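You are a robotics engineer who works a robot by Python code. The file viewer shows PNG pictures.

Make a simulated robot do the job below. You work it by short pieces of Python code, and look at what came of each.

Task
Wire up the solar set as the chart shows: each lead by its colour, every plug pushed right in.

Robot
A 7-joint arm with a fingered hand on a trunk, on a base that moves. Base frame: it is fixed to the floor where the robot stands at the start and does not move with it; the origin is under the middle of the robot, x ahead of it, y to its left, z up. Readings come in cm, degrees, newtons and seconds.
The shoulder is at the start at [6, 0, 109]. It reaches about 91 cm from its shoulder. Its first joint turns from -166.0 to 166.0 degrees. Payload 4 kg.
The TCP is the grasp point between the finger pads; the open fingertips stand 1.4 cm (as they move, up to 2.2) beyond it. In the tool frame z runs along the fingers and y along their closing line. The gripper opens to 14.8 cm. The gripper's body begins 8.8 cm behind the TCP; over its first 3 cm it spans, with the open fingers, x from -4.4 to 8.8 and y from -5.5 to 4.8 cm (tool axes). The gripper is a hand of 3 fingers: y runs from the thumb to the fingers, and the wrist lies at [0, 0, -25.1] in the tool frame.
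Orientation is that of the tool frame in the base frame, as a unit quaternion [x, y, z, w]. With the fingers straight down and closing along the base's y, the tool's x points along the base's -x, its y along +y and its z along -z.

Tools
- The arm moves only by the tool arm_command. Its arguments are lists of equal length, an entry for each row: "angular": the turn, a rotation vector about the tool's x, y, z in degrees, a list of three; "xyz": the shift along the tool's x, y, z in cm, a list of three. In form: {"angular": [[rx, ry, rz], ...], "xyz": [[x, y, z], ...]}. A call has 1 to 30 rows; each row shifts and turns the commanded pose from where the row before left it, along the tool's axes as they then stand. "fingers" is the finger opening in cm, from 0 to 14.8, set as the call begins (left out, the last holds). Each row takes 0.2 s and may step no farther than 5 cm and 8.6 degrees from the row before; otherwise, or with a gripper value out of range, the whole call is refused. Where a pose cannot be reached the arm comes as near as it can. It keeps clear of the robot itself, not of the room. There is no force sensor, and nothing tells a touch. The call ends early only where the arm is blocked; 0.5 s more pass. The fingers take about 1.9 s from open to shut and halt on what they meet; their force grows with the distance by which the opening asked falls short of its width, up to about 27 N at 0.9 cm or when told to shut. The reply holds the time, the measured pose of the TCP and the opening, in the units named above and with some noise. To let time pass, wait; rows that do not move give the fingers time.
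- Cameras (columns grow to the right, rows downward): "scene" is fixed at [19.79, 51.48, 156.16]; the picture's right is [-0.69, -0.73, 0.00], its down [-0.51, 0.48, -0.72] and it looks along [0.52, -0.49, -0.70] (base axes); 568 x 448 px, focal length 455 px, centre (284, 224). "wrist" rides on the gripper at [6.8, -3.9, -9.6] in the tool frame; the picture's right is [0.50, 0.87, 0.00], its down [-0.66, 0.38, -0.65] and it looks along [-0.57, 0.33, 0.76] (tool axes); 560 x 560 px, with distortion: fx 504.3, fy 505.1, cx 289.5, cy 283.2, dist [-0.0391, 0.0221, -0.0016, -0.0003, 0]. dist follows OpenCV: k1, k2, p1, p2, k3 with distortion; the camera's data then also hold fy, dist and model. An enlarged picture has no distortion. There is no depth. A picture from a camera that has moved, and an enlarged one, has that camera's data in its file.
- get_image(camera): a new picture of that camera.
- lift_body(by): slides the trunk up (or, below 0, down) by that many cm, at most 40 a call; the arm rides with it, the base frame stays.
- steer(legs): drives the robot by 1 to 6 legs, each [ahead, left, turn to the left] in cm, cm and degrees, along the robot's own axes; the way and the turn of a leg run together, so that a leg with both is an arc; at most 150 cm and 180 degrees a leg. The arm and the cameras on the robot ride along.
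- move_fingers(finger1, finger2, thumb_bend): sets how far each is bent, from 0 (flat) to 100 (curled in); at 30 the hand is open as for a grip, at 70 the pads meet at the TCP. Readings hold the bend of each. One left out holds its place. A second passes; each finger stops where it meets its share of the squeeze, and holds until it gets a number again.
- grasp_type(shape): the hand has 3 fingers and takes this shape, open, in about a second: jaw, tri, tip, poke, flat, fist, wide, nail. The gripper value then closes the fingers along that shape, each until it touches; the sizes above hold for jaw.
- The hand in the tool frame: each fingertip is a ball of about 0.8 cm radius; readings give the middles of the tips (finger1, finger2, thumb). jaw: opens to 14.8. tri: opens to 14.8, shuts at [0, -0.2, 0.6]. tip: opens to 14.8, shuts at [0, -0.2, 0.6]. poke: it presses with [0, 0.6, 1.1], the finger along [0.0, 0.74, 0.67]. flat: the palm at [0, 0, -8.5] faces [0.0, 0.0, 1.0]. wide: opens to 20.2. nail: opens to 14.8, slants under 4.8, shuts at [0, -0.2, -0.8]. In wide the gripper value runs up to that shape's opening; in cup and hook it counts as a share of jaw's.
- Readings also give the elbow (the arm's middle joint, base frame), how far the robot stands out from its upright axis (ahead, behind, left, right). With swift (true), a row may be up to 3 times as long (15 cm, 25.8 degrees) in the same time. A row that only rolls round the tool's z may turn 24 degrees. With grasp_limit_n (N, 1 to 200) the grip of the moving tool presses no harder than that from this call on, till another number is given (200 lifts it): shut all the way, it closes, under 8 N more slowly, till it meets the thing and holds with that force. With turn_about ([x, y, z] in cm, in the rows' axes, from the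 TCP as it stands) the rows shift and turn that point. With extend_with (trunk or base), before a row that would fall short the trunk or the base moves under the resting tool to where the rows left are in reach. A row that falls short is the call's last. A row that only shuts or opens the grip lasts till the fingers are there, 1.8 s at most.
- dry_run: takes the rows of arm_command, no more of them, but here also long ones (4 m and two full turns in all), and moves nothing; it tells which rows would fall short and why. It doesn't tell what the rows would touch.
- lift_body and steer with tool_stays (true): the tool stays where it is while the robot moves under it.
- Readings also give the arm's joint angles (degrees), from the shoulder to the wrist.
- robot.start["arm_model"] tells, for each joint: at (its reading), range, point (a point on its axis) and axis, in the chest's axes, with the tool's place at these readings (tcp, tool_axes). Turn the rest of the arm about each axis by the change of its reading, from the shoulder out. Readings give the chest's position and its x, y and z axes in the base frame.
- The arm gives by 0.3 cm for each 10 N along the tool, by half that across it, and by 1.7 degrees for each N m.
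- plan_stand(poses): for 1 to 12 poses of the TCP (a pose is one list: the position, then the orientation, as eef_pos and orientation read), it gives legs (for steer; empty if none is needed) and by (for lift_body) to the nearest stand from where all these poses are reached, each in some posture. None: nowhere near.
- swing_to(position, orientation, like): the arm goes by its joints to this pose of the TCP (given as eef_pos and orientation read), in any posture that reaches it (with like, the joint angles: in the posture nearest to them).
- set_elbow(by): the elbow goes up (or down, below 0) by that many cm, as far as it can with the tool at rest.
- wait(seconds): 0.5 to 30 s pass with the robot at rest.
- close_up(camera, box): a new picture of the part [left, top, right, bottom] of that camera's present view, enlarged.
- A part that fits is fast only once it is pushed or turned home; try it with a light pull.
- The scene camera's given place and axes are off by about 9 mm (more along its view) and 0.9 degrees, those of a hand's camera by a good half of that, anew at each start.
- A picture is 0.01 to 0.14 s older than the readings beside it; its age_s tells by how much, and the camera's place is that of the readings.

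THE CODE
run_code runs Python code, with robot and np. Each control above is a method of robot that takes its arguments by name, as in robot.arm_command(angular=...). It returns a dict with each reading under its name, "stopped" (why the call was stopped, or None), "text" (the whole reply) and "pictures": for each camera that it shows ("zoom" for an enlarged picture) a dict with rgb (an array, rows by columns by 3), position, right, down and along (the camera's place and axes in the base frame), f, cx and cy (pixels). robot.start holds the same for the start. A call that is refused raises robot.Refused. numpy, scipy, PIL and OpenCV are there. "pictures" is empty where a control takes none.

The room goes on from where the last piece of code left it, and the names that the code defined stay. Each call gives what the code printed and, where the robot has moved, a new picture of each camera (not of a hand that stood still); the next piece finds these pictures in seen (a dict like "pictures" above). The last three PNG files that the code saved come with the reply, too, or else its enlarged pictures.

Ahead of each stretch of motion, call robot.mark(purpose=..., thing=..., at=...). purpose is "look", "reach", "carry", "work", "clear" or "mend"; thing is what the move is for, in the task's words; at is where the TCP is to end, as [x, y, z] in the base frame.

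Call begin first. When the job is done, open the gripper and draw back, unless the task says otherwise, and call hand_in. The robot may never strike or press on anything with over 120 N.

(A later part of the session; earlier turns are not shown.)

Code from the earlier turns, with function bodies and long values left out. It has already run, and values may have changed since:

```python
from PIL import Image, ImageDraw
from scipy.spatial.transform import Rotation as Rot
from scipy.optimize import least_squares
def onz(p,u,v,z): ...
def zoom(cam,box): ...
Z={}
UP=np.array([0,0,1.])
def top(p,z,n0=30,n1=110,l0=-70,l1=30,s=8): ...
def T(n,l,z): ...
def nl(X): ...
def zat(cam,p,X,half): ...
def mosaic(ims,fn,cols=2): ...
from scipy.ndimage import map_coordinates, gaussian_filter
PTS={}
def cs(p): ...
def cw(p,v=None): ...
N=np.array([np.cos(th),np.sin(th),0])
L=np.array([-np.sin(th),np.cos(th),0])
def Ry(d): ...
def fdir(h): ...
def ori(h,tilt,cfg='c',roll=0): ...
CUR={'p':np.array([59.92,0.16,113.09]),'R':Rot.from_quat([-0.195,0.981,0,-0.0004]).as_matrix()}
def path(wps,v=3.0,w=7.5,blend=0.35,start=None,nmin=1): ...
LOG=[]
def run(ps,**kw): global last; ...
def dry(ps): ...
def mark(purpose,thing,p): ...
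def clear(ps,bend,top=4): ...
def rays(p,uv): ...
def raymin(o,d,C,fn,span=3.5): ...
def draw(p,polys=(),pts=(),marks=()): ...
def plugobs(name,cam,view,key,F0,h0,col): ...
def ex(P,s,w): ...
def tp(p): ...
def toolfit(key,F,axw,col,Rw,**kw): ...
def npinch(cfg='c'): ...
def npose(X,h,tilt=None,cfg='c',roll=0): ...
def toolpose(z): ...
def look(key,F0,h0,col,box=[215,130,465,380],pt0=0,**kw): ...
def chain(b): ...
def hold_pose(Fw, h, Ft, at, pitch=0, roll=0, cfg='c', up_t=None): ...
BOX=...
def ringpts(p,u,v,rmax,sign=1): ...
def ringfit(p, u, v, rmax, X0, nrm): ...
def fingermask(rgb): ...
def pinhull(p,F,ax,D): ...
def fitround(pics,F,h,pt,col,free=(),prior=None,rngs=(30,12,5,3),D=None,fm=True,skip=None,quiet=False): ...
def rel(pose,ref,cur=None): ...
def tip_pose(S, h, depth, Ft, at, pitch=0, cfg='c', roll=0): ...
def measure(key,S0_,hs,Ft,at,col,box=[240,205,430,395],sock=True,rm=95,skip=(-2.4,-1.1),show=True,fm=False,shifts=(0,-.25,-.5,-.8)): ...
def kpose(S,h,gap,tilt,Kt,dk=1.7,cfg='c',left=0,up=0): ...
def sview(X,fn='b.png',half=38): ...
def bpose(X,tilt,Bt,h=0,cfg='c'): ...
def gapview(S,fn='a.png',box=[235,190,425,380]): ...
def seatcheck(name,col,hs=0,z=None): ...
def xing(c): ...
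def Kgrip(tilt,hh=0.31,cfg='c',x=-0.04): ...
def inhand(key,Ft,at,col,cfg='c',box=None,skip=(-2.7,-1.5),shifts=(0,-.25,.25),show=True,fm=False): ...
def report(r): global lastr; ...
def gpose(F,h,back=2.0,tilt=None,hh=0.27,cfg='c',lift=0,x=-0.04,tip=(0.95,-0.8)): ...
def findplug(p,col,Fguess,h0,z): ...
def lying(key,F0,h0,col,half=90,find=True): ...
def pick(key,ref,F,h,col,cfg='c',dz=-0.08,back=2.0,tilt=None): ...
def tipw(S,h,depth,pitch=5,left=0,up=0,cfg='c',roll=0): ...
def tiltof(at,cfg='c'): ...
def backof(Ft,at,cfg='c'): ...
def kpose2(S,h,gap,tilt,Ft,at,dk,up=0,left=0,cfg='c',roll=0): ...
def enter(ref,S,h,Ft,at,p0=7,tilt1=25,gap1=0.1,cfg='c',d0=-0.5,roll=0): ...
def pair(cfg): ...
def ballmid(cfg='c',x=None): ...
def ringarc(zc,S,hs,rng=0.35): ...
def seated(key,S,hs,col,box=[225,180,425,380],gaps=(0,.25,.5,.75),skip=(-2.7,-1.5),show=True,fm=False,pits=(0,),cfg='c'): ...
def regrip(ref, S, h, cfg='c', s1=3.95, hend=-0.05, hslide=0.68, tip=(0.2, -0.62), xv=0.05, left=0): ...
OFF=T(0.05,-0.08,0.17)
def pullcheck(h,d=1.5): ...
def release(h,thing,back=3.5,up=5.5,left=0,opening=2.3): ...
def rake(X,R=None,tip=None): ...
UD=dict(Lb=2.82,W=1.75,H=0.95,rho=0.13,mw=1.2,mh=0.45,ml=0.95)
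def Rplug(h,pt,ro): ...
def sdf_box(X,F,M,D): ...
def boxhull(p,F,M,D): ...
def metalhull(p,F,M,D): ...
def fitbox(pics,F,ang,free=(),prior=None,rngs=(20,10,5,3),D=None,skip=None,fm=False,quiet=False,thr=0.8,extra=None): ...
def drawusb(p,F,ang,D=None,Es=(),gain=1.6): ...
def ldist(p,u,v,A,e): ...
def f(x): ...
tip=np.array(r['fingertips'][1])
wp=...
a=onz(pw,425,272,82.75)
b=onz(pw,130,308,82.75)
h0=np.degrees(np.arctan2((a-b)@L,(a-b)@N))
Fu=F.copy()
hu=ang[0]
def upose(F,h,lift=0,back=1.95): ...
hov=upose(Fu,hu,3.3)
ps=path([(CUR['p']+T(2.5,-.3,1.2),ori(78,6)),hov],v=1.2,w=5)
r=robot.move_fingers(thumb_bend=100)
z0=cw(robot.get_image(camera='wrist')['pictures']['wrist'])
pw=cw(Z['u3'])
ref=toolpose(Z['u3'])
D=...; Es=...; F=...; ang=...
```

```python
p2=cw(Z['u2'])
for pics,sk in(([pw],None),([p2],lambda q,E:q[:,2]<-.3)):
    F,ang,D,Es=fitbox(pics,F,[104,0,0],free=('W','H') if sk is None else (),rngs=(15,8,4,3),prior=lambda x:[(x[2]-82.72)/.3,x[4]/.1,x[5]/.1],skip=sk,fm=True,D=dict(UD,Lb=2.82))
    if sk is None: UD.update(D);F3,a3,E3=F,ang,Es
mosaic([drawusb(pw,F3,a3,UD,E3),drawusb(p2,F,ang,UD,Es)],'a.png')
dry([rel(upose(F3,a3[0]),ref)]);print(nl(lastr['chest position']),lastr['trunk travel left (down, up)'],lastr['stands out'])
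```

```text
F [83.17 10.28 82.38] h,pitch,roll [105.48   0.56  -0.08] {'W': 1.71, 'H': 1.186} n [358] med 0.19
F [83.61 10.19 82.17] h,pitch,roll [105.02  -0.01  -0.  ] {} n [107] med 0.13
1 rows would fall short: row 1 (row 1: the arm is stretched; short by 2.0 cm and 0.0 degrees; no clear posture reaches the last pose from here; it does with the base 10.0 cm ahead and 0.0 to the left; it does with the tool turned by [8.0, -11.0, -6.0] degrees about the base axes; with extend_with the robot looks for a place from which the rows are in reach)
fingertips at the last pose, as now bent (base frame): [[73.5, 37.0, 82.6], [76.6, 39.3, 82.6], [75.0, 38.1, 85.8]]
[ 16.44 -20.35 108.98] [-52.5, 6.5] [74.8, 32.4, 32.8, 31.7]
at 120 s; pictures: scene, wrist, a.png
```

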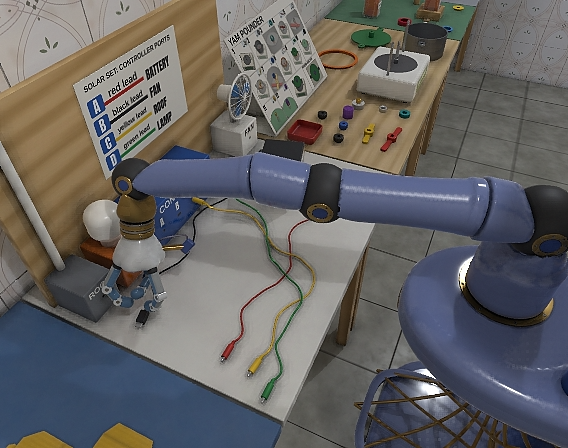

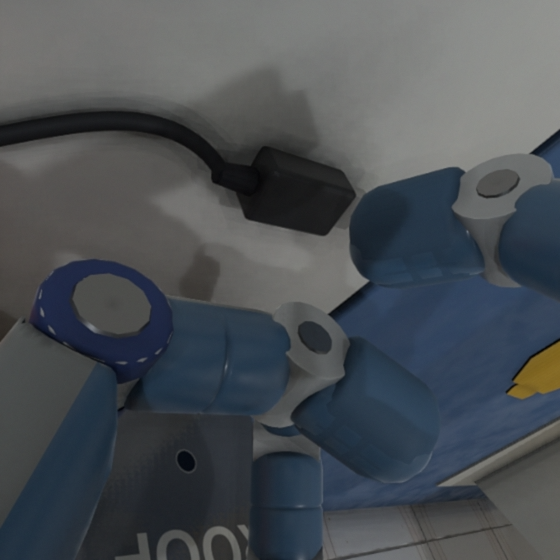

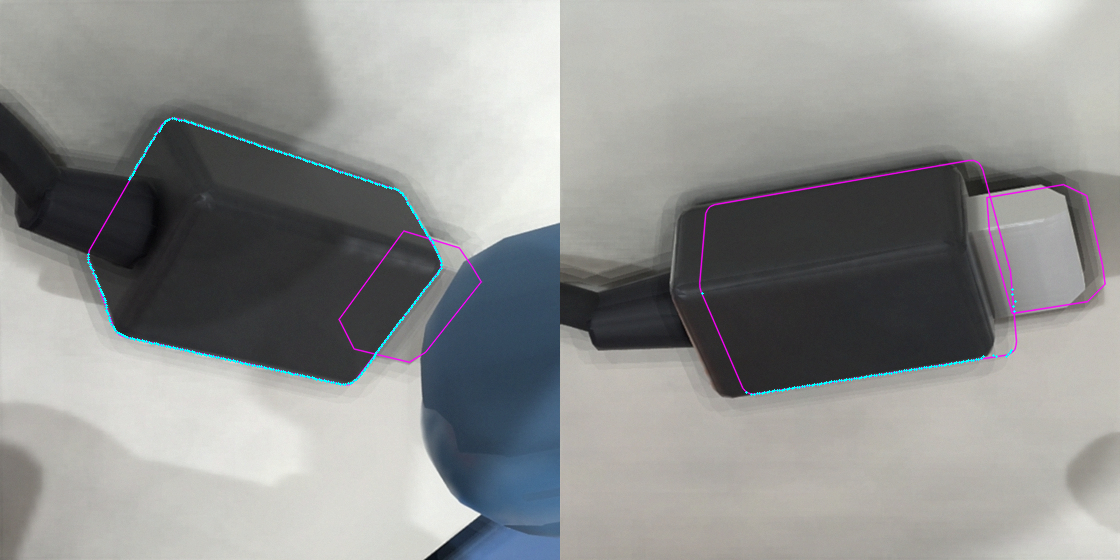

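```python
sc=robot.get_image(camera='scene')['pictures']['scene'];wr=robot.get_image(camera='wrist')['pictures']['wrist']
Image.fromarray(sc['rgb']).resize((1136,896),Image.LANCZOS).save('a.png')
Image.fromarray(wr['rgb']).resize((840,840),Image.LANCZOS).save('b.png')
top(cs(sc),82.4).save('c.png')
print(nl([22.88,-12.99,0]),nl(lastr['eef_pos']),nl(F3),a3)
print(BOX)
```

```text
[ 16.63 -20.38   0.  ] [83.82  7.31 85.4 ] [83.17 10.28 82.38] [105.48   0.56  -0.08]
{'ctrl': ((95.7, -18.9), 0, (4.5, 11.7), 11.2), 'roof': ((95.6, 9.7), 0, (4.4, 3.6), 8.8), 'lamp': ((95.6, -0.3), 0, (4.4, 4.1), 8.8), 'bulb': ((95.6, -0.3), 0, (3.4, 3.4), 17.5), 'fan': ((95.7, -50.2), 0, (4.5, 4), 9), 'fanhead': ((95.7, -50.2), 0, (4, 5.5), 22), 'bat': ((75.6, -38.8), 16, (4.9, 5.35), 11.5), 'board': ((101.6, -22), 0, (1.5, 36), 50), 'easel': ((95.6, -75), 0, (8, 17), 30), 'tray': ((81, -64), 0, (5, 5), 3.5)}
at 120 s; pictures: a.png, b.png, c.png
```

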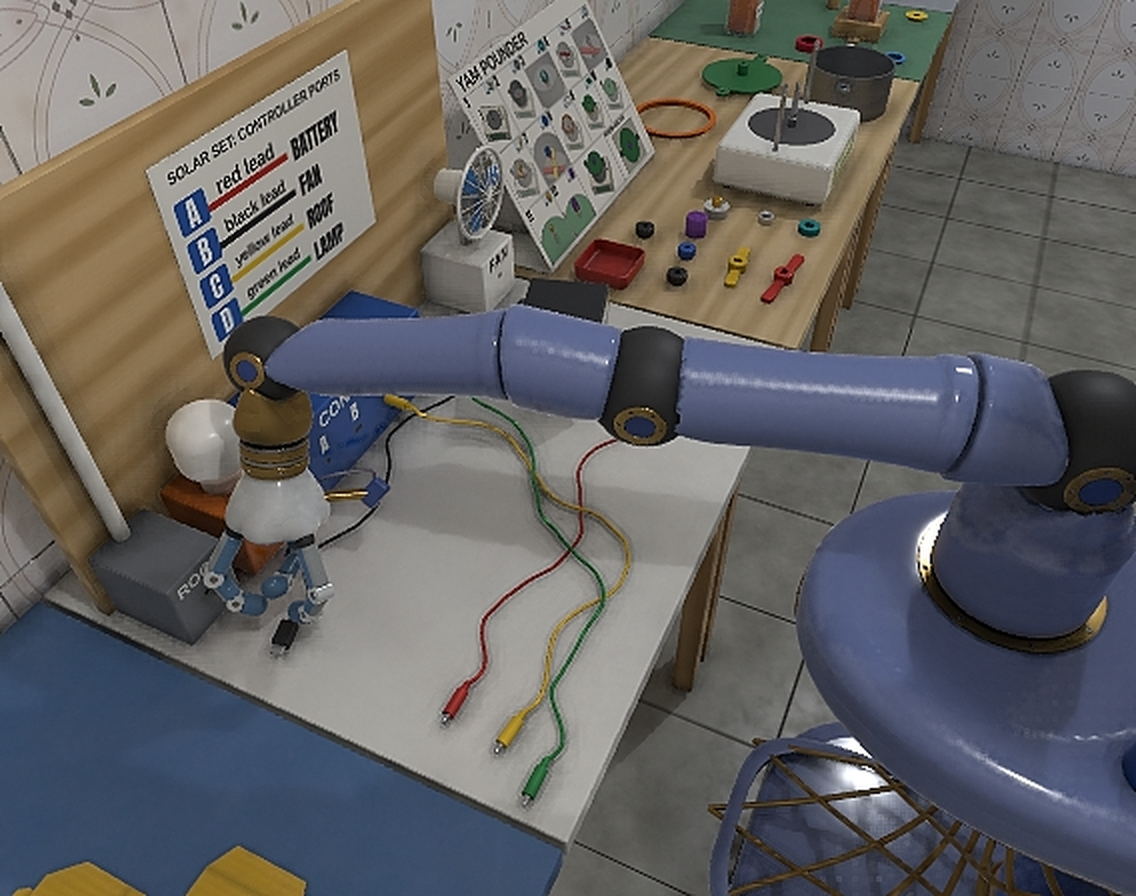

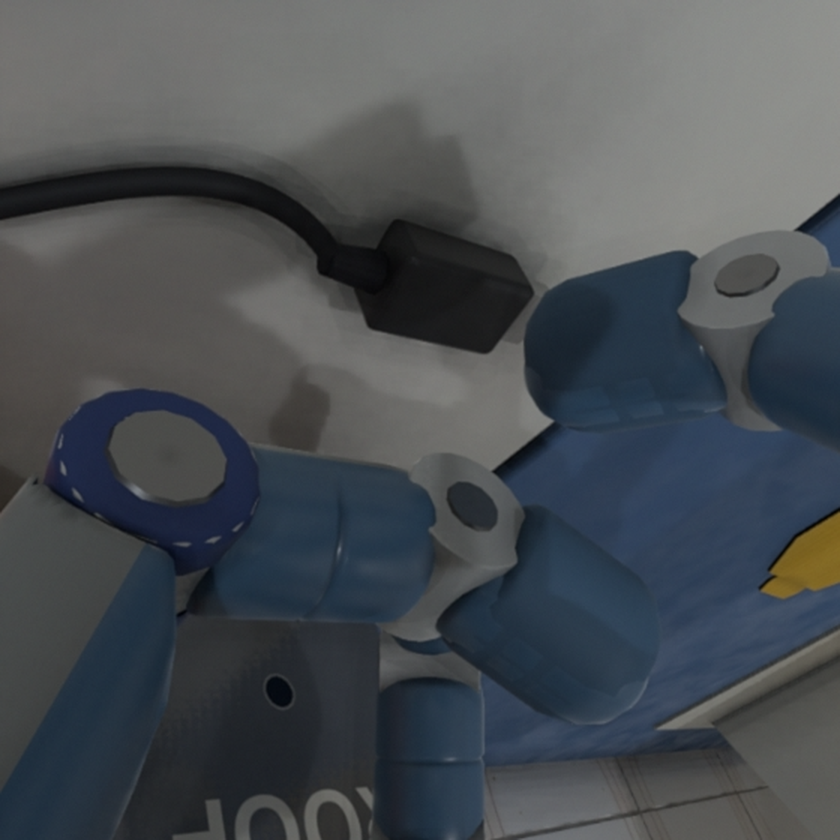

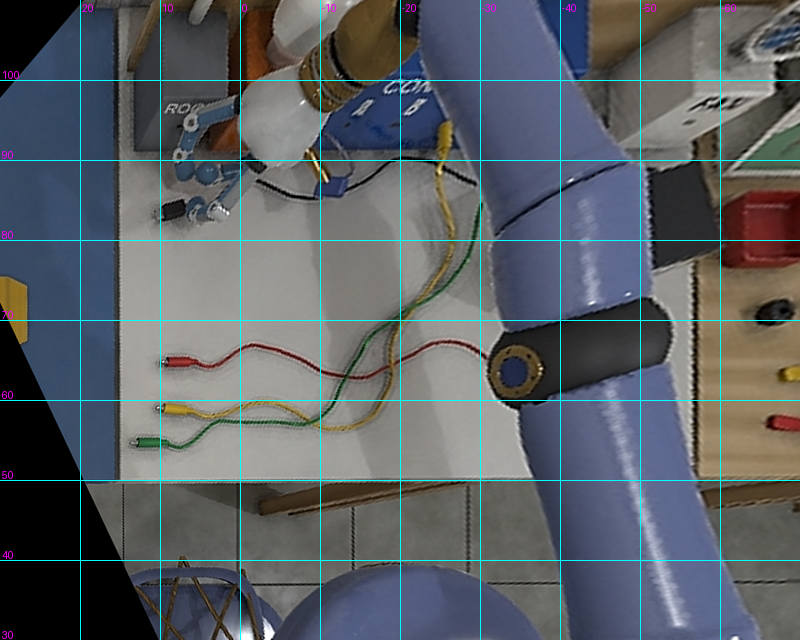

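```python
mark('reach','black lead, flat plug',CUR['p']-UP*3.3)
r=robot.steer(legs=[[6,0,0]],tool_stays=True);report(r)
print(r['text'])
print(CUR['p'],Rot.from_matrix(CUR['R']).as_quat())
```

```text
t 122.3 stop None tcp [83.61  7.21 85.39] err [-0.32 -0.12  0.27] rot [-0.19 -0.34 -0.7 ] bend [67.0, 67.0, 100.0] tips [[1.89, 1.15, -0.8], [-2.03, 1.16, -0.81], [-0.04, 2.74, -3.83]] q [-17.3, 60.2, -2.3, 61.4, 27.5, 60.1, -101.6]
time: 122.3
eef_pos: [75.34, 36.96, 85.39]
orientation: [-0.304, 0.934, 0.18, -0.056]
opening: 2.47
shape: fingers
bend: [67.0, 67.0, 100.0]
fingertips: [[1.89, 1.15, -0.8], [-2.03, 1.16, -0.81], [-0.04, 2.74, -3.83]]
joint angles: [-17.3, 60.2, -2.3, 61.4, 27.5, 60.1, -101.6]
elbow: [57.21, 11.32, 122.47]
trunk travel left (down, up): [-52.5, 6.5]
robot x, y, heading: [28.04, -10.45, 22.5]
stands out: [68.4, 33.7, 32.8, 31.6]
chest position: [27.91, -10.59, 108.91]
chest axes: [[0.9237, 0.3832, 0.0001], [-0.3832, 0.9237, -0.0001], [-0.0001, 0.0001, 1.0]]
[75.6  37.18 85.12] [-0.31  0.93  0.18 -0.06]
at 122 s; pictures: scene, wrist
```

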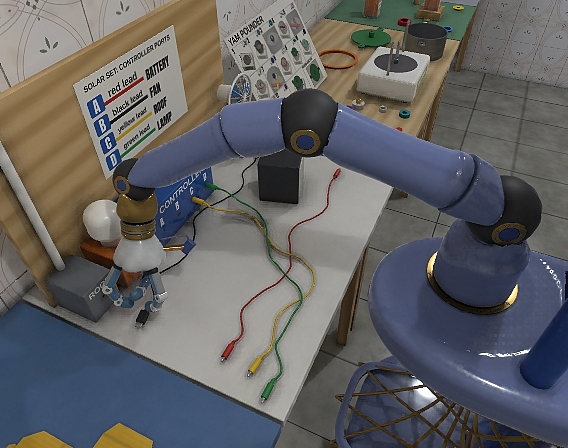

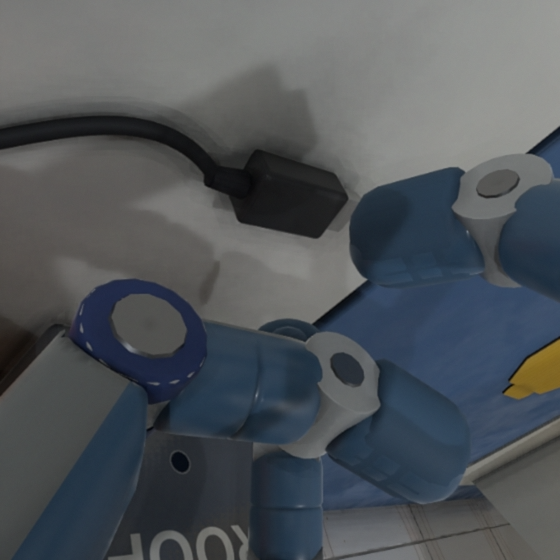

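```python
Z['u4']=zat('wrist',cw(seen['wrist']),F3-fdir(105.5)*1.3,90);p=cw(Z['u4']);ref=toolpose(Z['u4'])
print('tool',nl(ref[0]))
CUR['p']=ref[0]-OFF;CUR['R']=ref[1]
for sc_ in (1.0,0.98,0.965):
    D=dict(UD,Lb=2.82*sc_,W=1.71*sc_,H=1.186*sc_)
    F4,a4,D4,Es=fitbox([p],F3,a3,D=D,rngs=(25,12,6,3),prior=lambda x:[(x[4]-0.5)/1.0,(x[5])/1.0])
    print(sc_,'bottom z',F4[2]-D['H']/2)
mosaic([drawusb(p,F4,a4,D,Es)],'a.png',1)
```

```text
tool [83.61  7.32 85.61]
F [83.34 10.28 82.5 ] h,pitch,roll [105.53   0.52  -0.26] {} n [359] med 0.21
1.0 bottom z 81.90841420895386
F [83.26 10.06 82.71] h,pitch,roll [105.53   0.53  -0.27] {} n [352] med 0.19
0.98 bottom z 82.12932081773013
F [83.2   9.89 82.87] h,pitch,roll [105.52   0.51  -0.29] {} n [345] med 0.18
0.965 bottom z 82.29360790786524
at 122 s; pictures: a.png
```

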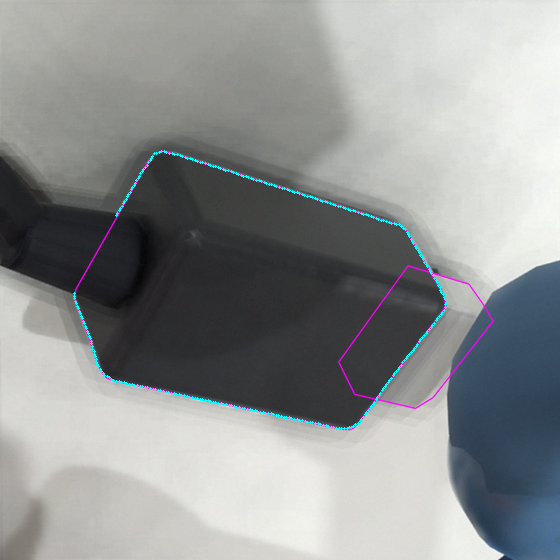

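```python
UD.update(Lb=2.764,W=1.676,H=1.162)
F4,a4,D4,Es=fitbox([p],F3,a3,rngs=(25,12,6,3),prior=lambda x:[(x[4]-0.5)/1.0,(x[5])/1.0])
ps=path([rel(upose(F4,a4[0],1.3),ref)],v=0.9,w=4)
dry(ps+[rel(upose(F4,a4[0],0),ref)])
clear([upose(F4,a4[0],0)],[67,67,100])
r=run(ps,grasp_limit_n=12)
Z['u5']=zat('wrist',cw(r['pictures']['wrist']),F4-fdir(105.5)*1.3,100);p=cw(Z['u5']);ref=toolpose(Z['u5'])
print('tool',nl(ref[0]),'wanted',nl(upose(F4,a4[0],1.3)[0]))
F5,a5,D5,Es=fitbox([p],F4,a4,rngs=(25,12,6,3),fm=True,prior=lambda x:[(x[4]-0.5)/1.0,(x[5])/1.0])
mosaic([drawusb(p,F5,a5,UD,Es)],'a.png',1)
```

```text
F [83.26 10.06 82.71] h,pitch,roll [105.52   0.52  -0.29] {} n [352] med 0.2
5 rows every row is in reach
fingertips at the last pose, as now bent (base frame): [[73.6, 36.8, 82.8], [76.7, 39.1, 82.8], [74.9, 38.2, 86.2]]
[('table', (-1.48, 'f1')), ('lamp', (1.34, 'palm')), ('roof', (1.66, 'palm')), ('bulb', (2.06, 'palm'))]
t 123.5 stop None tcp [83.9   7.44 82.9 ] err [ 0.02 -0.11 -0.08] rot [ 0.1   0.03 -0.26] bend [67.0, 67.0, 100.0] tips [[1.89, 1.15, -0.8], [-2.03, 1.16, -0.81], [-0.04, 2.74, -3.83]] q [-16.8, 63.9, -1.5, 58.7, 27.5, 59.6, -102.5]
Traceback (most recent call last):
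  File "code101", line 8, in <module>
    Z['u5']=zat('wrist',cw(r['pictures']['wrist']),F4-fdir(105.5)*1.3,100);p=cw(Z['u5']);ref=toolpose(Z['u5'])
                           ~~~~~~~~~~~~~^^^^^^^^^
KeyError: 'wrist'
at 123 s; pictures: scene, wrist
```

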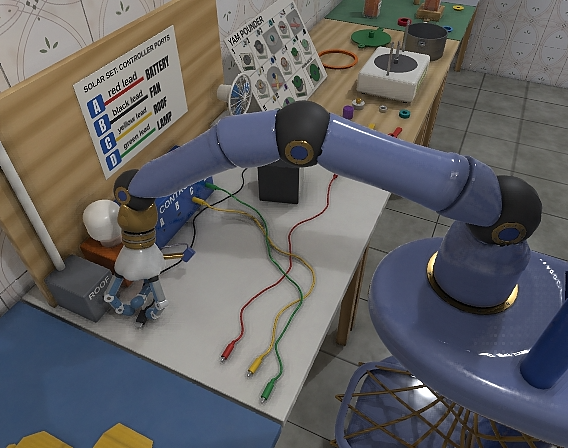

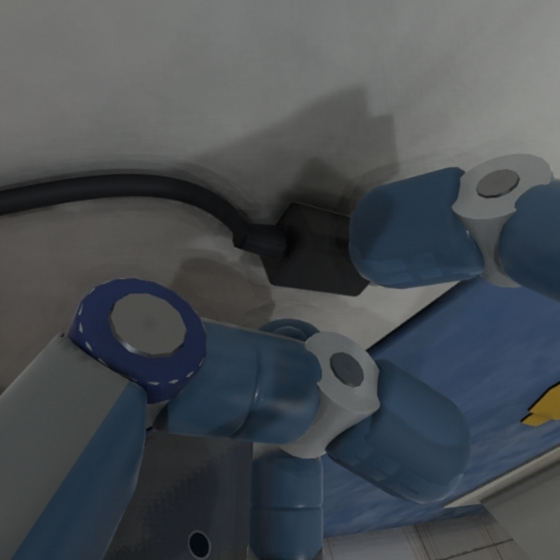

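```python
Z['u5']=zat('wrist',cw(seen['wrist']),F4-fdir(105.5)*1.3,100);p=cw(Z['u5']);ref=toolpose(Z['u5'])
print('tool',nl(ref[0]),'wanted',nl(upose(F4,a4[0],1.3)[0]))
F5,a5,D5,Es=fitbox([p],F4,a4,rngs=(25,12,6,3),fm=True,prior=lambda x:[(x[4]-0.5)/1.0,(x[5])/1.0])
mosaic([drawusb(p,F5,a5,UD,Es)],'a.png',1)
g=upose(F5,a5[0],0)
for t in lastr['fingertips']: print(nl(g[0]+g[1]@np.array(t)))
```

```text
tool [83.96  7.47 82.99] wanted [83.93  7.47 83.15]
F [83.26 10.07 82.59] h,pitch,roll [105.94   0.9    0.06] {} n [241] med 0.2
[81.92  7.71 82.9 ]
[85.69  8.79 82.91]
[83.69  8.56 86.3 ]
at 123 s; pictures: a.png
```

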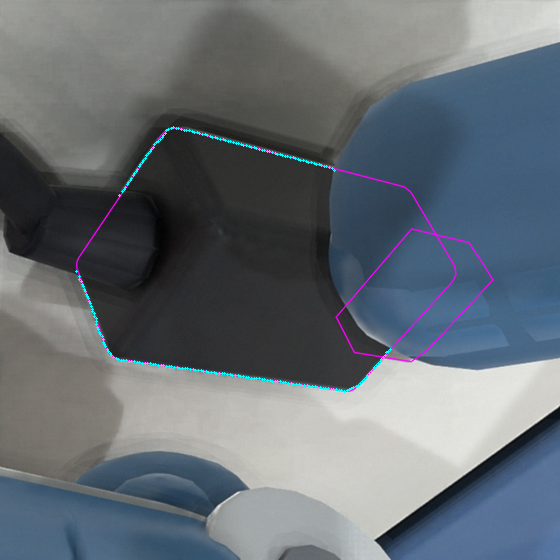

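```python
g=upose(F5,105.7,-0.03)
Ft=g[1].T@(F5-g[0]);Mt=g[1].T@Rplug(105.7,0.5,0)
r=run(path([rel(g,ref)],v=0.7,w=4),grasp_limit_n=12)
r=robot.move_fingers(finger1=100,finger2=100);report(r)
def angs(M):
    f=M[:,0];h=np.degrees(np.arctan2(f@L,f@N));pt=np.degrees(np.arcsin(f[2]));M0=Rplug(h,pt,0)
    return np.array([h,pt,np.degrees(np.arctan2(M[:,1]@M0[:,2],M[:,1]@M0[:,1]))])
def uinhand(key,Ft,Mt,box=[215,180,435,400],shifts=(0,-.2,.2),show=True,rngs=(25,12,6,3),skip=None):
    Z[key]=zoom('wrist',box);p=cw(Z[key]);Pw,Rw=toolpose(Z[key]);a0=angs(Rw@Mt);best=None
    for sft in shifts:
        try: F,a,D,Es=fitbox([p],Pw+Rw@(Ft+Mt[:,0]*sft),a0,rngs=rngs,fm=True,quiet=True,skip=skip,prior=lambda x:[(x[:3]-Pw-Rw@Ft)@p['along']/.3,(x[5]-a0[2])/4])
        except Exception as e: print(e);continue
        M=Rplug(*a);o,d=rays(p,Es[0]);e,t=raymin(o,d,F,lambda X:sdf_box(X,F,M,UD));sc=(np.abs(e/t*p['f'])<0.8).sum()
        if best is None or sc>best[0]: best=(sc,F,a,Es)
    sc,F,a,Es=best;Ft,Mt=Rw.T@(F-Pw),Rw.T@Rplug(*a);b=Mt[:,0];d=Ft-ballmid('c')
    print('inl',sc,'of',len(Es[0]),'F',nl(F),'ang',a,'in hand',Ft,b,'tilt %.1f below %.2f back %.2f side %.2f'%(tiltof(b),d@-Mt[:,2],d@b,d@Mt[:,1]))
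    im=drawusb(p,F,a,UD,Es);Z[key+'_im']=im
    if show: mosaic([im],'a.png',1)
    return (Pw,Rw),Ft,Mt
ref,Ft,Mt=uinhand('u6',Ft,Mt)
```

```text
t 124.4 stop None tcp [84.05  7.49 81.78] err [ 0.19 -0.08  0.1 ] rot [ 0.12 -0.16 -0.14] bend [67.0, 67.0, 100.0] tips [[1.89, 1.15, -0.8], [-2.03, 1.16, -0.81], [-0.04, 2.74, -3.83]] q [-16.7, 65.2, -1.2, 58.2, 27.4, 58.8, -103.2]
t 125.2 stop None tcp [83.9   7.53 81.95] err [ 0.04 -0.04  0.27] rot [ 0.26 -0.19 -0.  ] bend [69.0, 68.0, 100.0] tips [[1.72, 0.97, -0.73], [-1.85, 1.02, -0.66], [-0.04, 2.74, -3.83]] q [-16.7, 65.1, -1.2, 58.2, 27.4, 58.9, -103.2]
inl 176 of 201 F [83.23 10.22 82.63] ang [106.8    1.19   0.13] in hand [-0.15  2.69  0.39] [0.02 0.93 0.36] tilt 21.0 below 0.41 back 1.97 side -0.12
at 125 s; pictures: scene, wrist, a.png
```

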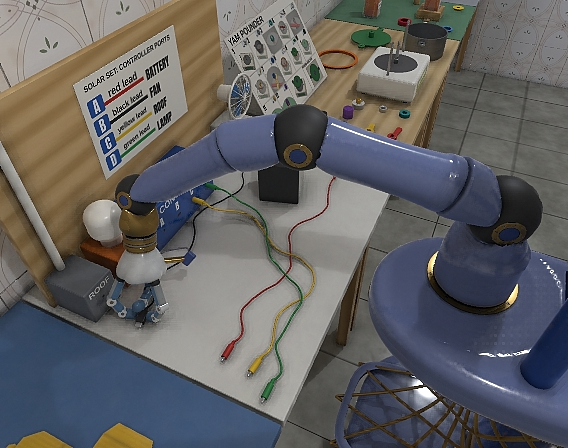

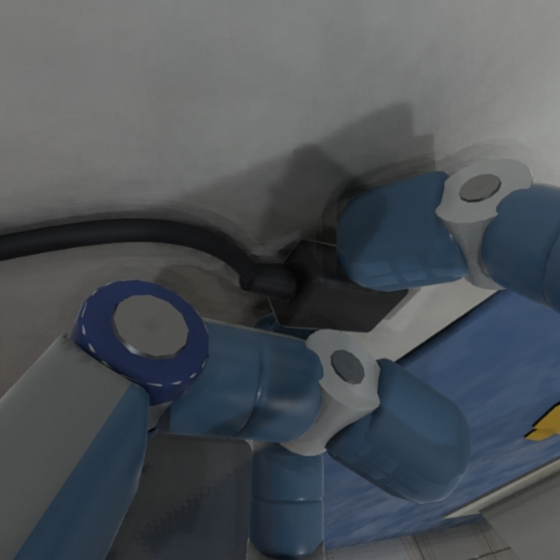

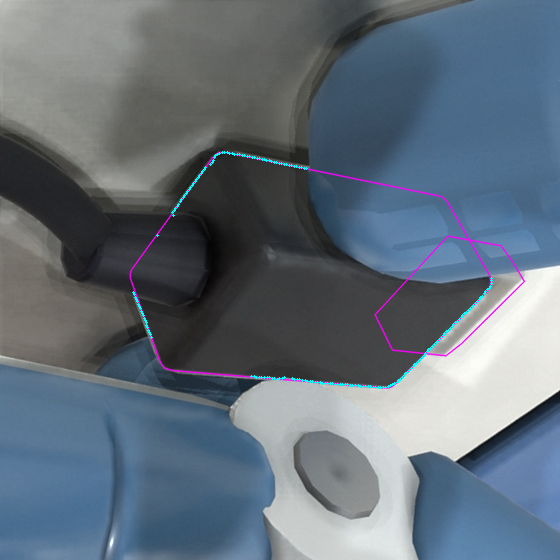

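```python
for ps_,r_ in LOG[-45:]:
    t=np.array(r_['fingertips']);print(r_['time'],r_['bend'],t[0],t[1],round(t[0,0]-t[1,0],2),nl(r_['eef_pos']))
z=sview(F5)
```

```text
36.6 [72.0, 72.0, 100.0] [ 1.12  0.57 -0.81] [-1.22  0.51 -0.69] 2.34 [ 59.47 -49.78  85.1 ]
41.4 [72.0, 72.0, 100.0] [ 1.12  0.57 -0.81] [-1.18  0.54 -0.74] 2.3 [ 84.54 -21.55  86.2 ]
42.6 [72.0, 72.0, 100.0] [ 1.12  0.57 -0.81] [-1.18  0.54 -0.74] 2.3 [ 87.65 -21.85  85.54]
43.7 [73.0, 73.0, 100.0] [ 1.19  0.42 -0.79] [-1.27  0.35 -0.79] 2.46 [ 88.54 -21.65  85.6 ]
45.2 [73.0, 73.0, 100.0] [ 1.19  0.42 -0.79] [-1.18  0.35 -0.75] 2.37 [ 88.89 -21.8   86.01]
45.8 [73.0, 73.0, 100.0] [ 1.19  0.42 -0.79] [-1.18  0.35 -0.75] 2.37 [ 88.9 -21.8  86. ]
48.0 [73.0, 73.0, 100.0] [ 1.15  0.14 -0.4 ] [-1.05  0.   -0.56] 2.2 [ 89.25 -21.64  86.23]
48.9 [72.0, 73.0, 100.0] [ 1.19  0.08 -0.49] [-1.05  0.   -0.56] 2.24 [ 89.05 -21.82  86.45]
49.6 [72.0, 73.0, 100.0] [ 1.19  0.08 -0.49] [-1.1   0.   -0.55] 2.29 [ 89.11 -21.81  86.3 ]
52.0 [72.0, 73.0, 100.0] [ 1.29  0.13 -0.45] [-1.08 -0.07 -0.67] 2.37 [ 89.95 -21.98  86.39]
53.1 [72.0, 73.0, 100.0] [ 1.31  0.14 -0.46] [-1.11  0.05 -0.46] 2.42 [ 89.57 -21.91  86.47]
54.5 [72.0, 73.0, 100.0] [ 1.24  0.13 -0.47] [-0.99  0.01 -0.59] 2.23 [ 87.48 -21.8   85.94]
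56.9 [74.0, 75.0, 100.0] [ 0.91 -0.25 -0.7 ] [-0.76 -0.4  -0.64] 1.67 [ 87.93 -21.8   86.14]
57.8 [75.0, 76.0, 100.0] [ 0.91 -0.25 -0.7 ] [-0.73 -0.53 -0.82] 1.64 [ 88.52 -21.76  86.21]
58.6 [75.0, 76.0, 100.0] [ 0.89 -0.38 -0.79] [-0.73 -0.53 -0.82] 1.62 [ 88.52 -21.73  86.19]
59.5 [74.0, 74.0, 100.0] [ 0.94 -0.03 -0.43] [-0.75 -0.07 -0.63] 1.69 [ 87.92 -21.85  86.24]
59.9 [73.0, 74.0, 100.0] [ 0.93  0.26 -0.49] [-0.78 -0.01 -0.52] 1.71 [ 87.71 -21.85  86.06]
61.8 [68.0, 68.0, 57.0] [ 1.87  0.96 -0.75] [-1.85  1.07 -0.71] 3.72 [ 82.98 -21.91  91.1 ]
65.6 [68.0, 68.0, 57.0] [ 1.87  0.96 -0.75] [-1.85  1.07 -0.71] 3.72 [ 54.75 -46.1   85.93]
68.5 [68.0, 68.0, 100.0] [ 1.87  0.96 -0.75] [-1.85  1.07 -0.71] 3.72 [ 54.59 -46.13  81.94]
71.8 [69.0, 69.0, 55.0] [ 1.68  0.89 -0.73] [-1.63  1.   -0.8 ] 3.31 [ 54.37 -45.93  84.87]
74.8 [70.0, 69.0, 100.0] [ 1.55  0.94 -0.86] [-1.63  1.   -0.8 ] 3.18 [ 54.84 -44.42  81.86]
77.4 [72.0, 74.0, 100.0] [ 1.37  0.61 -0.87] [-1.18  0.49 -1.21] 2.55 [ 54.92 -43.89  83.75]
82.9 [72.0, 73.0, 100.0] [ 1.19  0.47 -0.49] [-0.96  0.3  -0.85] 2.15 [ 86.95 -27.52  86.19]
85.3 [72.0, 73.0, 100.0] [ 1.25  0.18 -0.66] [-1.12  0.2  -0.72] 2.37 [ 88.71 -27.64  86.19]
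86.6 [72.0, 73.0, 100.0] [ 1.31  0.18 -0.69] [-1.12  0.2  -0.72] 2.43 [ 89.58 -27.88  86.23]
87.4 [72.0, 73.0, 100.0] [ 1.31  0.18 -0.69] [-1.12  0.2  -0.72] 2.43 [ 89.59 -27.85  86.26]
89.5 [72.0, 73.0, 100.0] [ 1.37  0.35 -0.61] [-1.16  0.3  -0.83] 2.53 [ 87.65 -27.69  85.92]
91.8 [72.0, 73.0, 100.0] [ 1.22 -0.06 -0.47] [-1.02  0.11 -0.6 ] 2.24 [ 88.57 -27.79  86.17]
92.5 [72.0, 73.0, 100.0] [ 1.22 -0.11 -0.42] [-1.02  0.11 -0.6 ] 2.24 [ 88.57 -27.72  86.46]
94.5 [74.0, 73.0, 100.0] [ 1.09 -0.45 -0.42] [-1.09 -0.33 -0.62] 2.18 [ 89.14 -27.79  86.63]
95.6 [74.0, 73.0, 99.0] [ 1.06 -0.69 -0.55] [-1.03 -0.4  -0.53] 2.09 [ 89.76 -27.72  86.66]
96.3 [75.0, 74.0, 100.0] [ 1.06 -0.69 -0.55] [-1.27 -0.52 -0.65] 2.33 [ 89.72 -27.66  86.8 ]
98.9 [76.0, 75.0, 100.0] [ 0.67 -0.67 -0.65] [-0.79 -0.44 -0.61] 1.46 [ 87.38 -27.58  86.12]
99.8 [75.0, 75.0, 100.0] [ 0.71 -0.61 -0.51] [-0.67 -0.38 -0.77] 1.38 [ 86.59 -27.6   86.73]
102.1 [62.0, 62.0, 100.0] [1.97 1.08 0.57] [-2.    1.07  0.57] 3.97 [ 86.86 -27.74  86.14]
105.1 [73.0, 73.0, 100.0] [ 0.84 -0.38 -0.27] [-0.97 -0.38 -0.09] 1.81 [ 88.07 -27.55  86.36]
105.9 [73.0, 73.0, 100.0] [ 0.84 -0.38 -0.27] [-0.93 -0.4  -0.23] 1.77 [ 88.47 -27.63  86.39]
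107.3 [71.0, 71.0, 100.0] [0.87 0.41 0.1 ] [-0.88  0.42  0.17] 1.75 [ 87.55 -27.74  86.38]
109.0 [69.0, 69.0, 57.0] [ 1.65  1.03 -0.82] [-1.64  1.03 -0.82] 3.29 [ 84.46 -25.73  92.93]
112.2 [30.0, 30.0, 30.0] [7.07 4.08 0.59] [-7.03  4.07  0.64] 14.1 [80.16  7.16 87.23]
115.2 [30.0, 30.0, 30.0] [7.07 4.08 0.59] [-7.04  4.06  0.54] 14.11 [77.27  8.26 86.27]
118.4 [67.0, 67.0, 55.0] [ 1.89  1.15 -0.8 ] [-2.03  1.16 -0.81] 3.92 [83.8   7.31 85.41]
123.5 [67.0, 67.0, 100.0] [ 1.89  1.15 -0.8 ] [-2.03  1.16 -0.81] 3.92 [83.9   7.44 82.9 ]
124.4 [67.0, 67.0, 100.0] [ 1.89  1.15 -0.8 ] [-2.03  1.16 -0.81] 3.92 [84.05  7.49 81.78]
at 125 s; pictures: b.png
```

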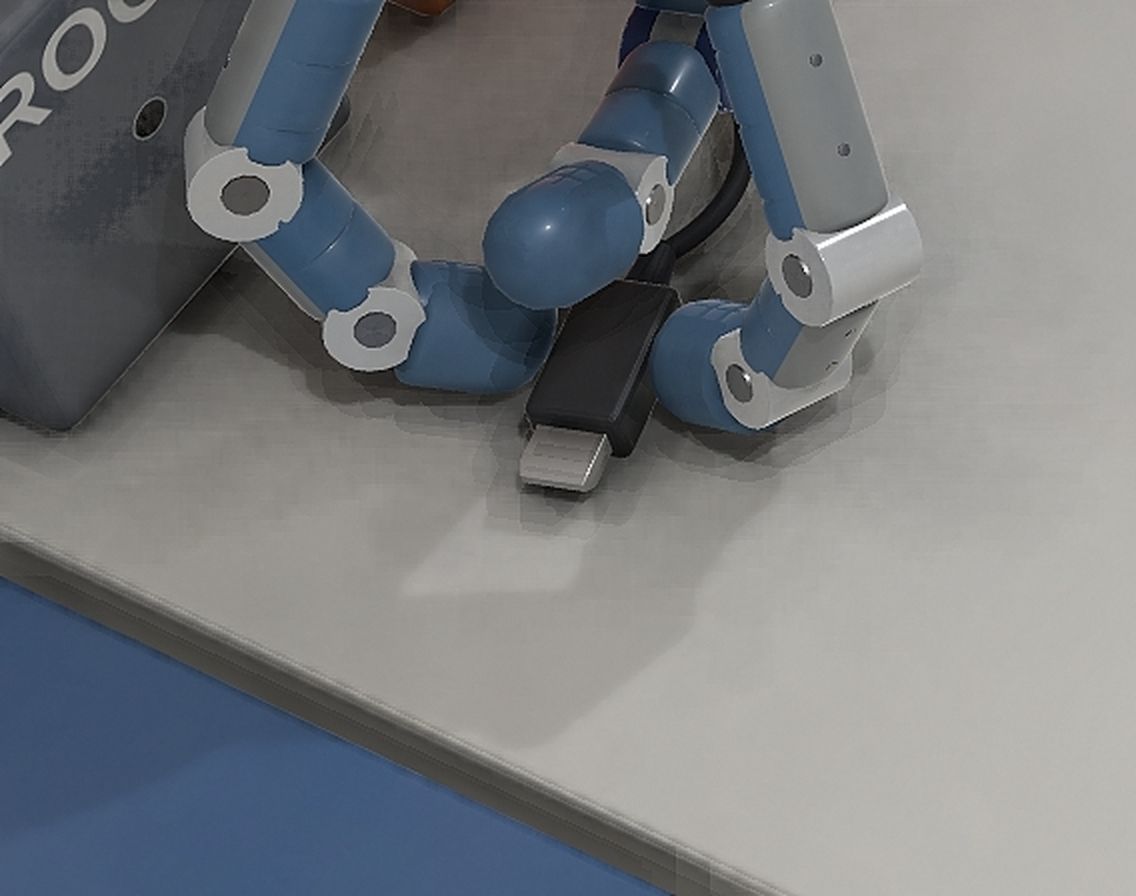

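```python
p0,R0=CUR['p'],CUR['R']
r=run([(p0+UP*d,R0) for d in(0.08,0.16,0.25)])
r=robot.move_fingers(finger1=100,finger2=100);report(r)
ref,Ft,Mt=uinhand('u7',Ft,Mt)
```

```text
t 126.3 stop None tcp [83.9   7.54 82.11] err [ 0.04 -0.03  0.18] rot [ 0.26 -0.07  0.02] bend [68.0, 68.0, 100.0] tips [[1.77, 0.97, -0.57], [-1.76, 0.99, -0.59], [-0.04, 2.74, -3.83]] q [-16.7, 64.9, -1.2, 58.3, 27.3, 59.1, -103.1]
t 127.2 stop None tcp [83.91  7.38 82.09] err [ 0.05 -0.2   0.16] rot [ 0.26 -0.07  0.02] bend [69.0, 69.0, 100.0] tips [[1.47, 0.92, -0.49], [-1.55, 0.85, -0.52], [0.03, 2.66, -4.13]] q [-16.6, 64.8, -1.2, 58.3, 27.4, 59.1, -103.1]
inl 100 of 139 F [83.07  9.33 82.94] ang [105.42  -8.6   -1.3 ] in hand [0.33 2.07 0.02] [-0.01  0.86  0.51] tilt 30.8 below -0.16 back 1.28 side 0.37
at 127 s; pictures: scene, wrist, a.png
```

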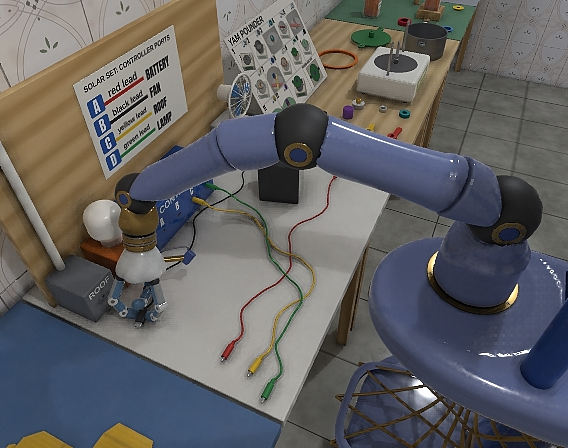

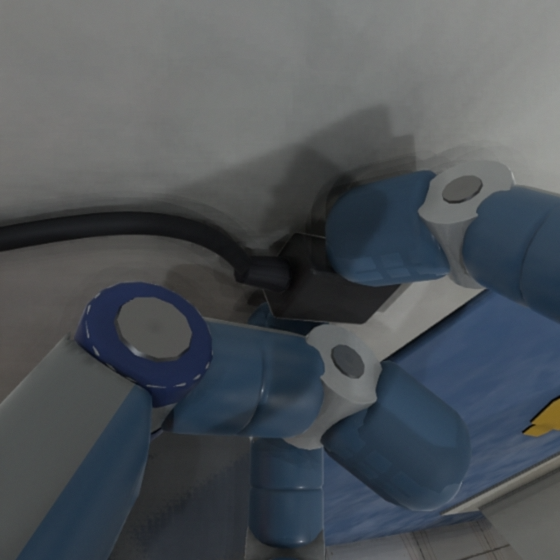

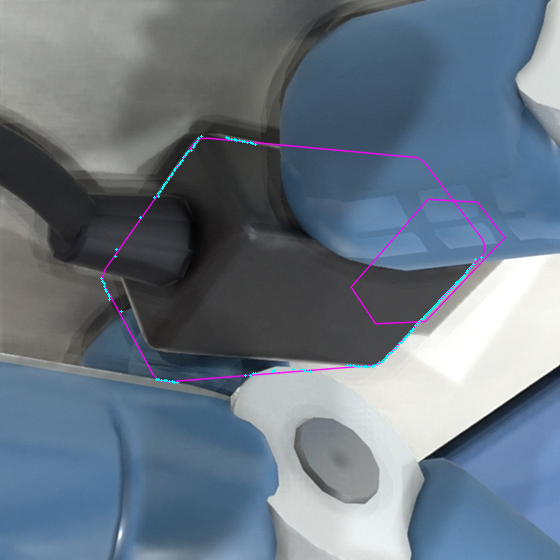

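```python
im=Z['u7']['rgb'];Image.fromarray(np.clip(im*2.5,0,255).astype(np.uint8)).resize((1120,1120),Image.LANCZOS).save('a.png')
print(im[300,250],im[370,200],im[340,110],im[100,150],im[350,450])
```

```text
[40 41 41] [30 42 54] [43 57 70] [64 64 62] [160 160 157]
at 127 s; pictures: a.png
```

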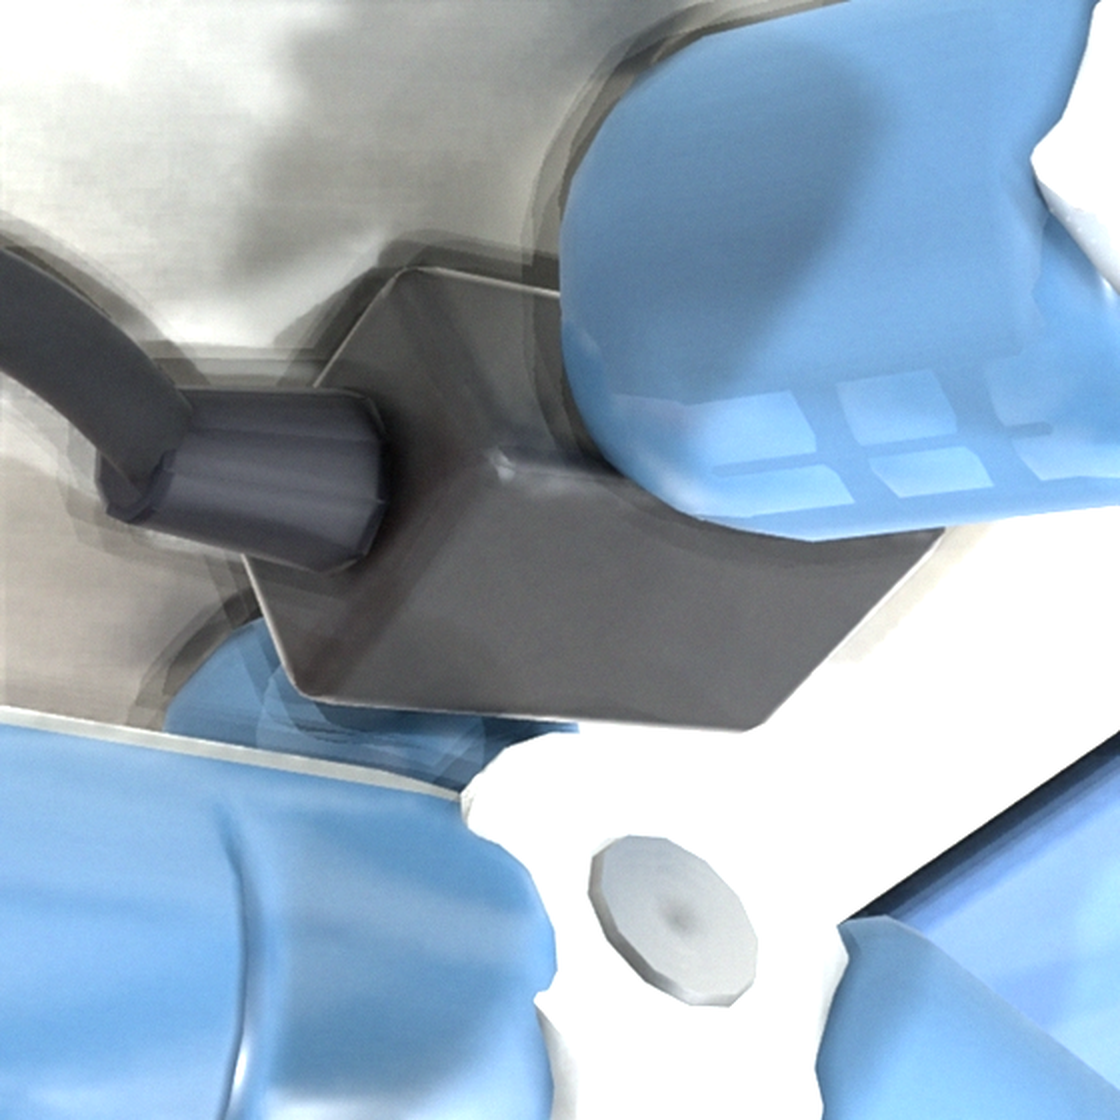

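```python
def segpts(p,segs,k=2,rng=2.5,refine=True):
    g=gaussian_filter(p['rgb'].astype(float),(0.6,0.6,0));out=[]
    for s in segs:
        a,b=(np.array(s[:2],float)+.5)/k-.5,(np.array(s[2:],float)+.5)/k-.5;Lg=np.linalg.norm(b-a);t=(b-a)/Lg;nrm=np.array([-t[1],t[0]])
        P=a+np.outer(np.linspace(0,Lg,max(3,int(Lg/4))),t)
        if refine:
            tt=np.arange(-rng,rng+.01,.25);U=P[:,None]+nrm*tt[None,:,None]
            G=sum(np.gradient(map_coordinates(g[...,c],[U[...,1],U[...,0]],order=1),axis=1)**2 for c in range(3));P=U[np.arange(len(P)),G.argmax(1)]
        out.append(P)
    return np.concatenate(out)
def ufit(key,E,Ft,Mt,sd=.3,rs=4,show=True,gain=2.5):
    p=cw(Z[key]);Pw,Rw=toolpose(Z[key]);F0=Pw+Rw@Ft;a0=angs(Rw@Mt);o,d=rays(p,E)
    def f(x):
        M=Rplug(*x[3:]);e,t=raymin(o,d,x[:3]-M[:,0]*1.4,lambda X:sdf_box(X,x[:3],M,UD));return np.r_[e/t*p['f'],(x[:3]-F0)@p['along']/sd,(x[5]-a0[2])/rs]
    s=least_squares(f,np.r_[F0,a0],loss='soft_l1',f_scale=.7,diff_step=1e-6,x_scale=[.1,.1,.1,2,2,2]);F,a=s.x[:3],s.x[3:]
    Ft,Mt=Rw.T@(F-Pw),Rw.T@Rplug(*a);b=Mt[:,0];d_=Ft-ballmid('c')
    print('med %.2f'%np.median(np.abs(s.fun)),'F',nl(F),'ang',a,'in hand',Ft,b,'tilt %.1f below %.2f back %.2f side %.2f'%(tiltof(b),d_@-Mt[:,2],d_@b,d_@Mt[:,1]),'sd',np.sqrt(np.diag(np.linalg.pinv(s.jac.T@s.jac)))*.5)
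    im=drawusb(p,F,a,UD,[E],gain=gain);Z[key+'_im']=im
    if show: mosaic([im],'a.png',1)
    return (Pw,Rw),Ft,Mt
E=segpts(Z['u7'],[(318,383,392,284),(425,267,552,292),(244,562,295,685),(325,698,740,730),(770,717,935,540)])
Ft0=g[1].T@(F5-g[0]);Mt0=g[1].T@Rplug(105.7,0.5,0)
ref,Ft,Mt=ufit('u7',E,Ft0,Mt0)
```

```text
med 0.30 F [83.32 10.02 82.62] ang [106.87   0.05  -0.18] in hand [-0.1   2.49  0.55] [0.02 0.93 0.38] tilt 22.1 below 0.37 back 1.89 side -0.10 sd [0.   0.01 0.   0.09 0.08 0.15]
at 127 s; pictures: a.png
```

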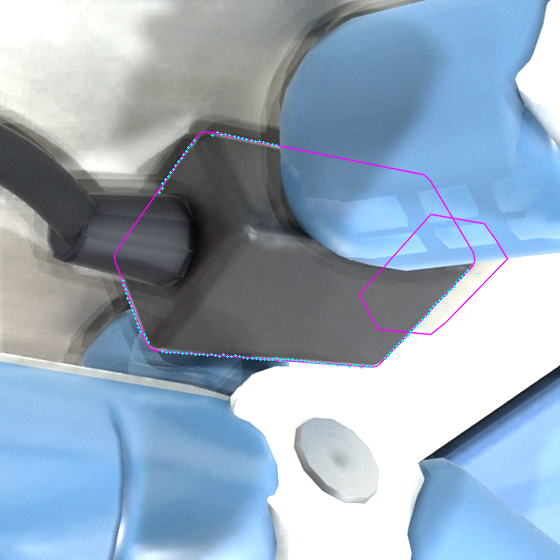

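```python
mark('carry','black lead, flat plug to port B',PTS['B']-N*3)
p0,R0=CUR['p'],CUR['R']
r=run([(p0+UP*d,R0) for d in(0.25,0.7,1.3,1.9,2.3)])
Z['u8']=zoom('wrist',[215,180,435,400])
def bright(key,fn='a.png',gain=2.5):
    im=Z[key]['rgb'];Image.fromarray(np.clip(im*gain,0,255).astype(np.uint8)).resize((1120,1120),Image.LANCZOS).save(fn)
ref,Ft1,Mt1=uinhand('u8',Ft,Mt,shifts=(0,),rngs=(14,6,3))
bright('u8','b.png')
```

```text
t 128.7 stop None tcp [83.88  7.46 84.21] err [ 0.03 -0.11 -0.02] rot [ 0.13 -0.05 -0.12] bend [69.0, 68.0, 100.0] tips [[1.49, 0.68, -0.26], [-1.47, 0.76, -0.18], [-0.14, 2.72, -4.28]] q [-16.7, 62.6, -1.2, 58.9, 26.8, 60.6, -102.1]
inl 26 of 33 F [83.14 10.16 84.49] ang [106.87  -0.72  -1.34] in hand [-0.21  2.54  0.7 ] [0.02 0.92 0.39] tilt 22.8 below 0.15 back 2.03 side -0.25
at 129 s; pictures: scene, wrist, a.png, b.png
```

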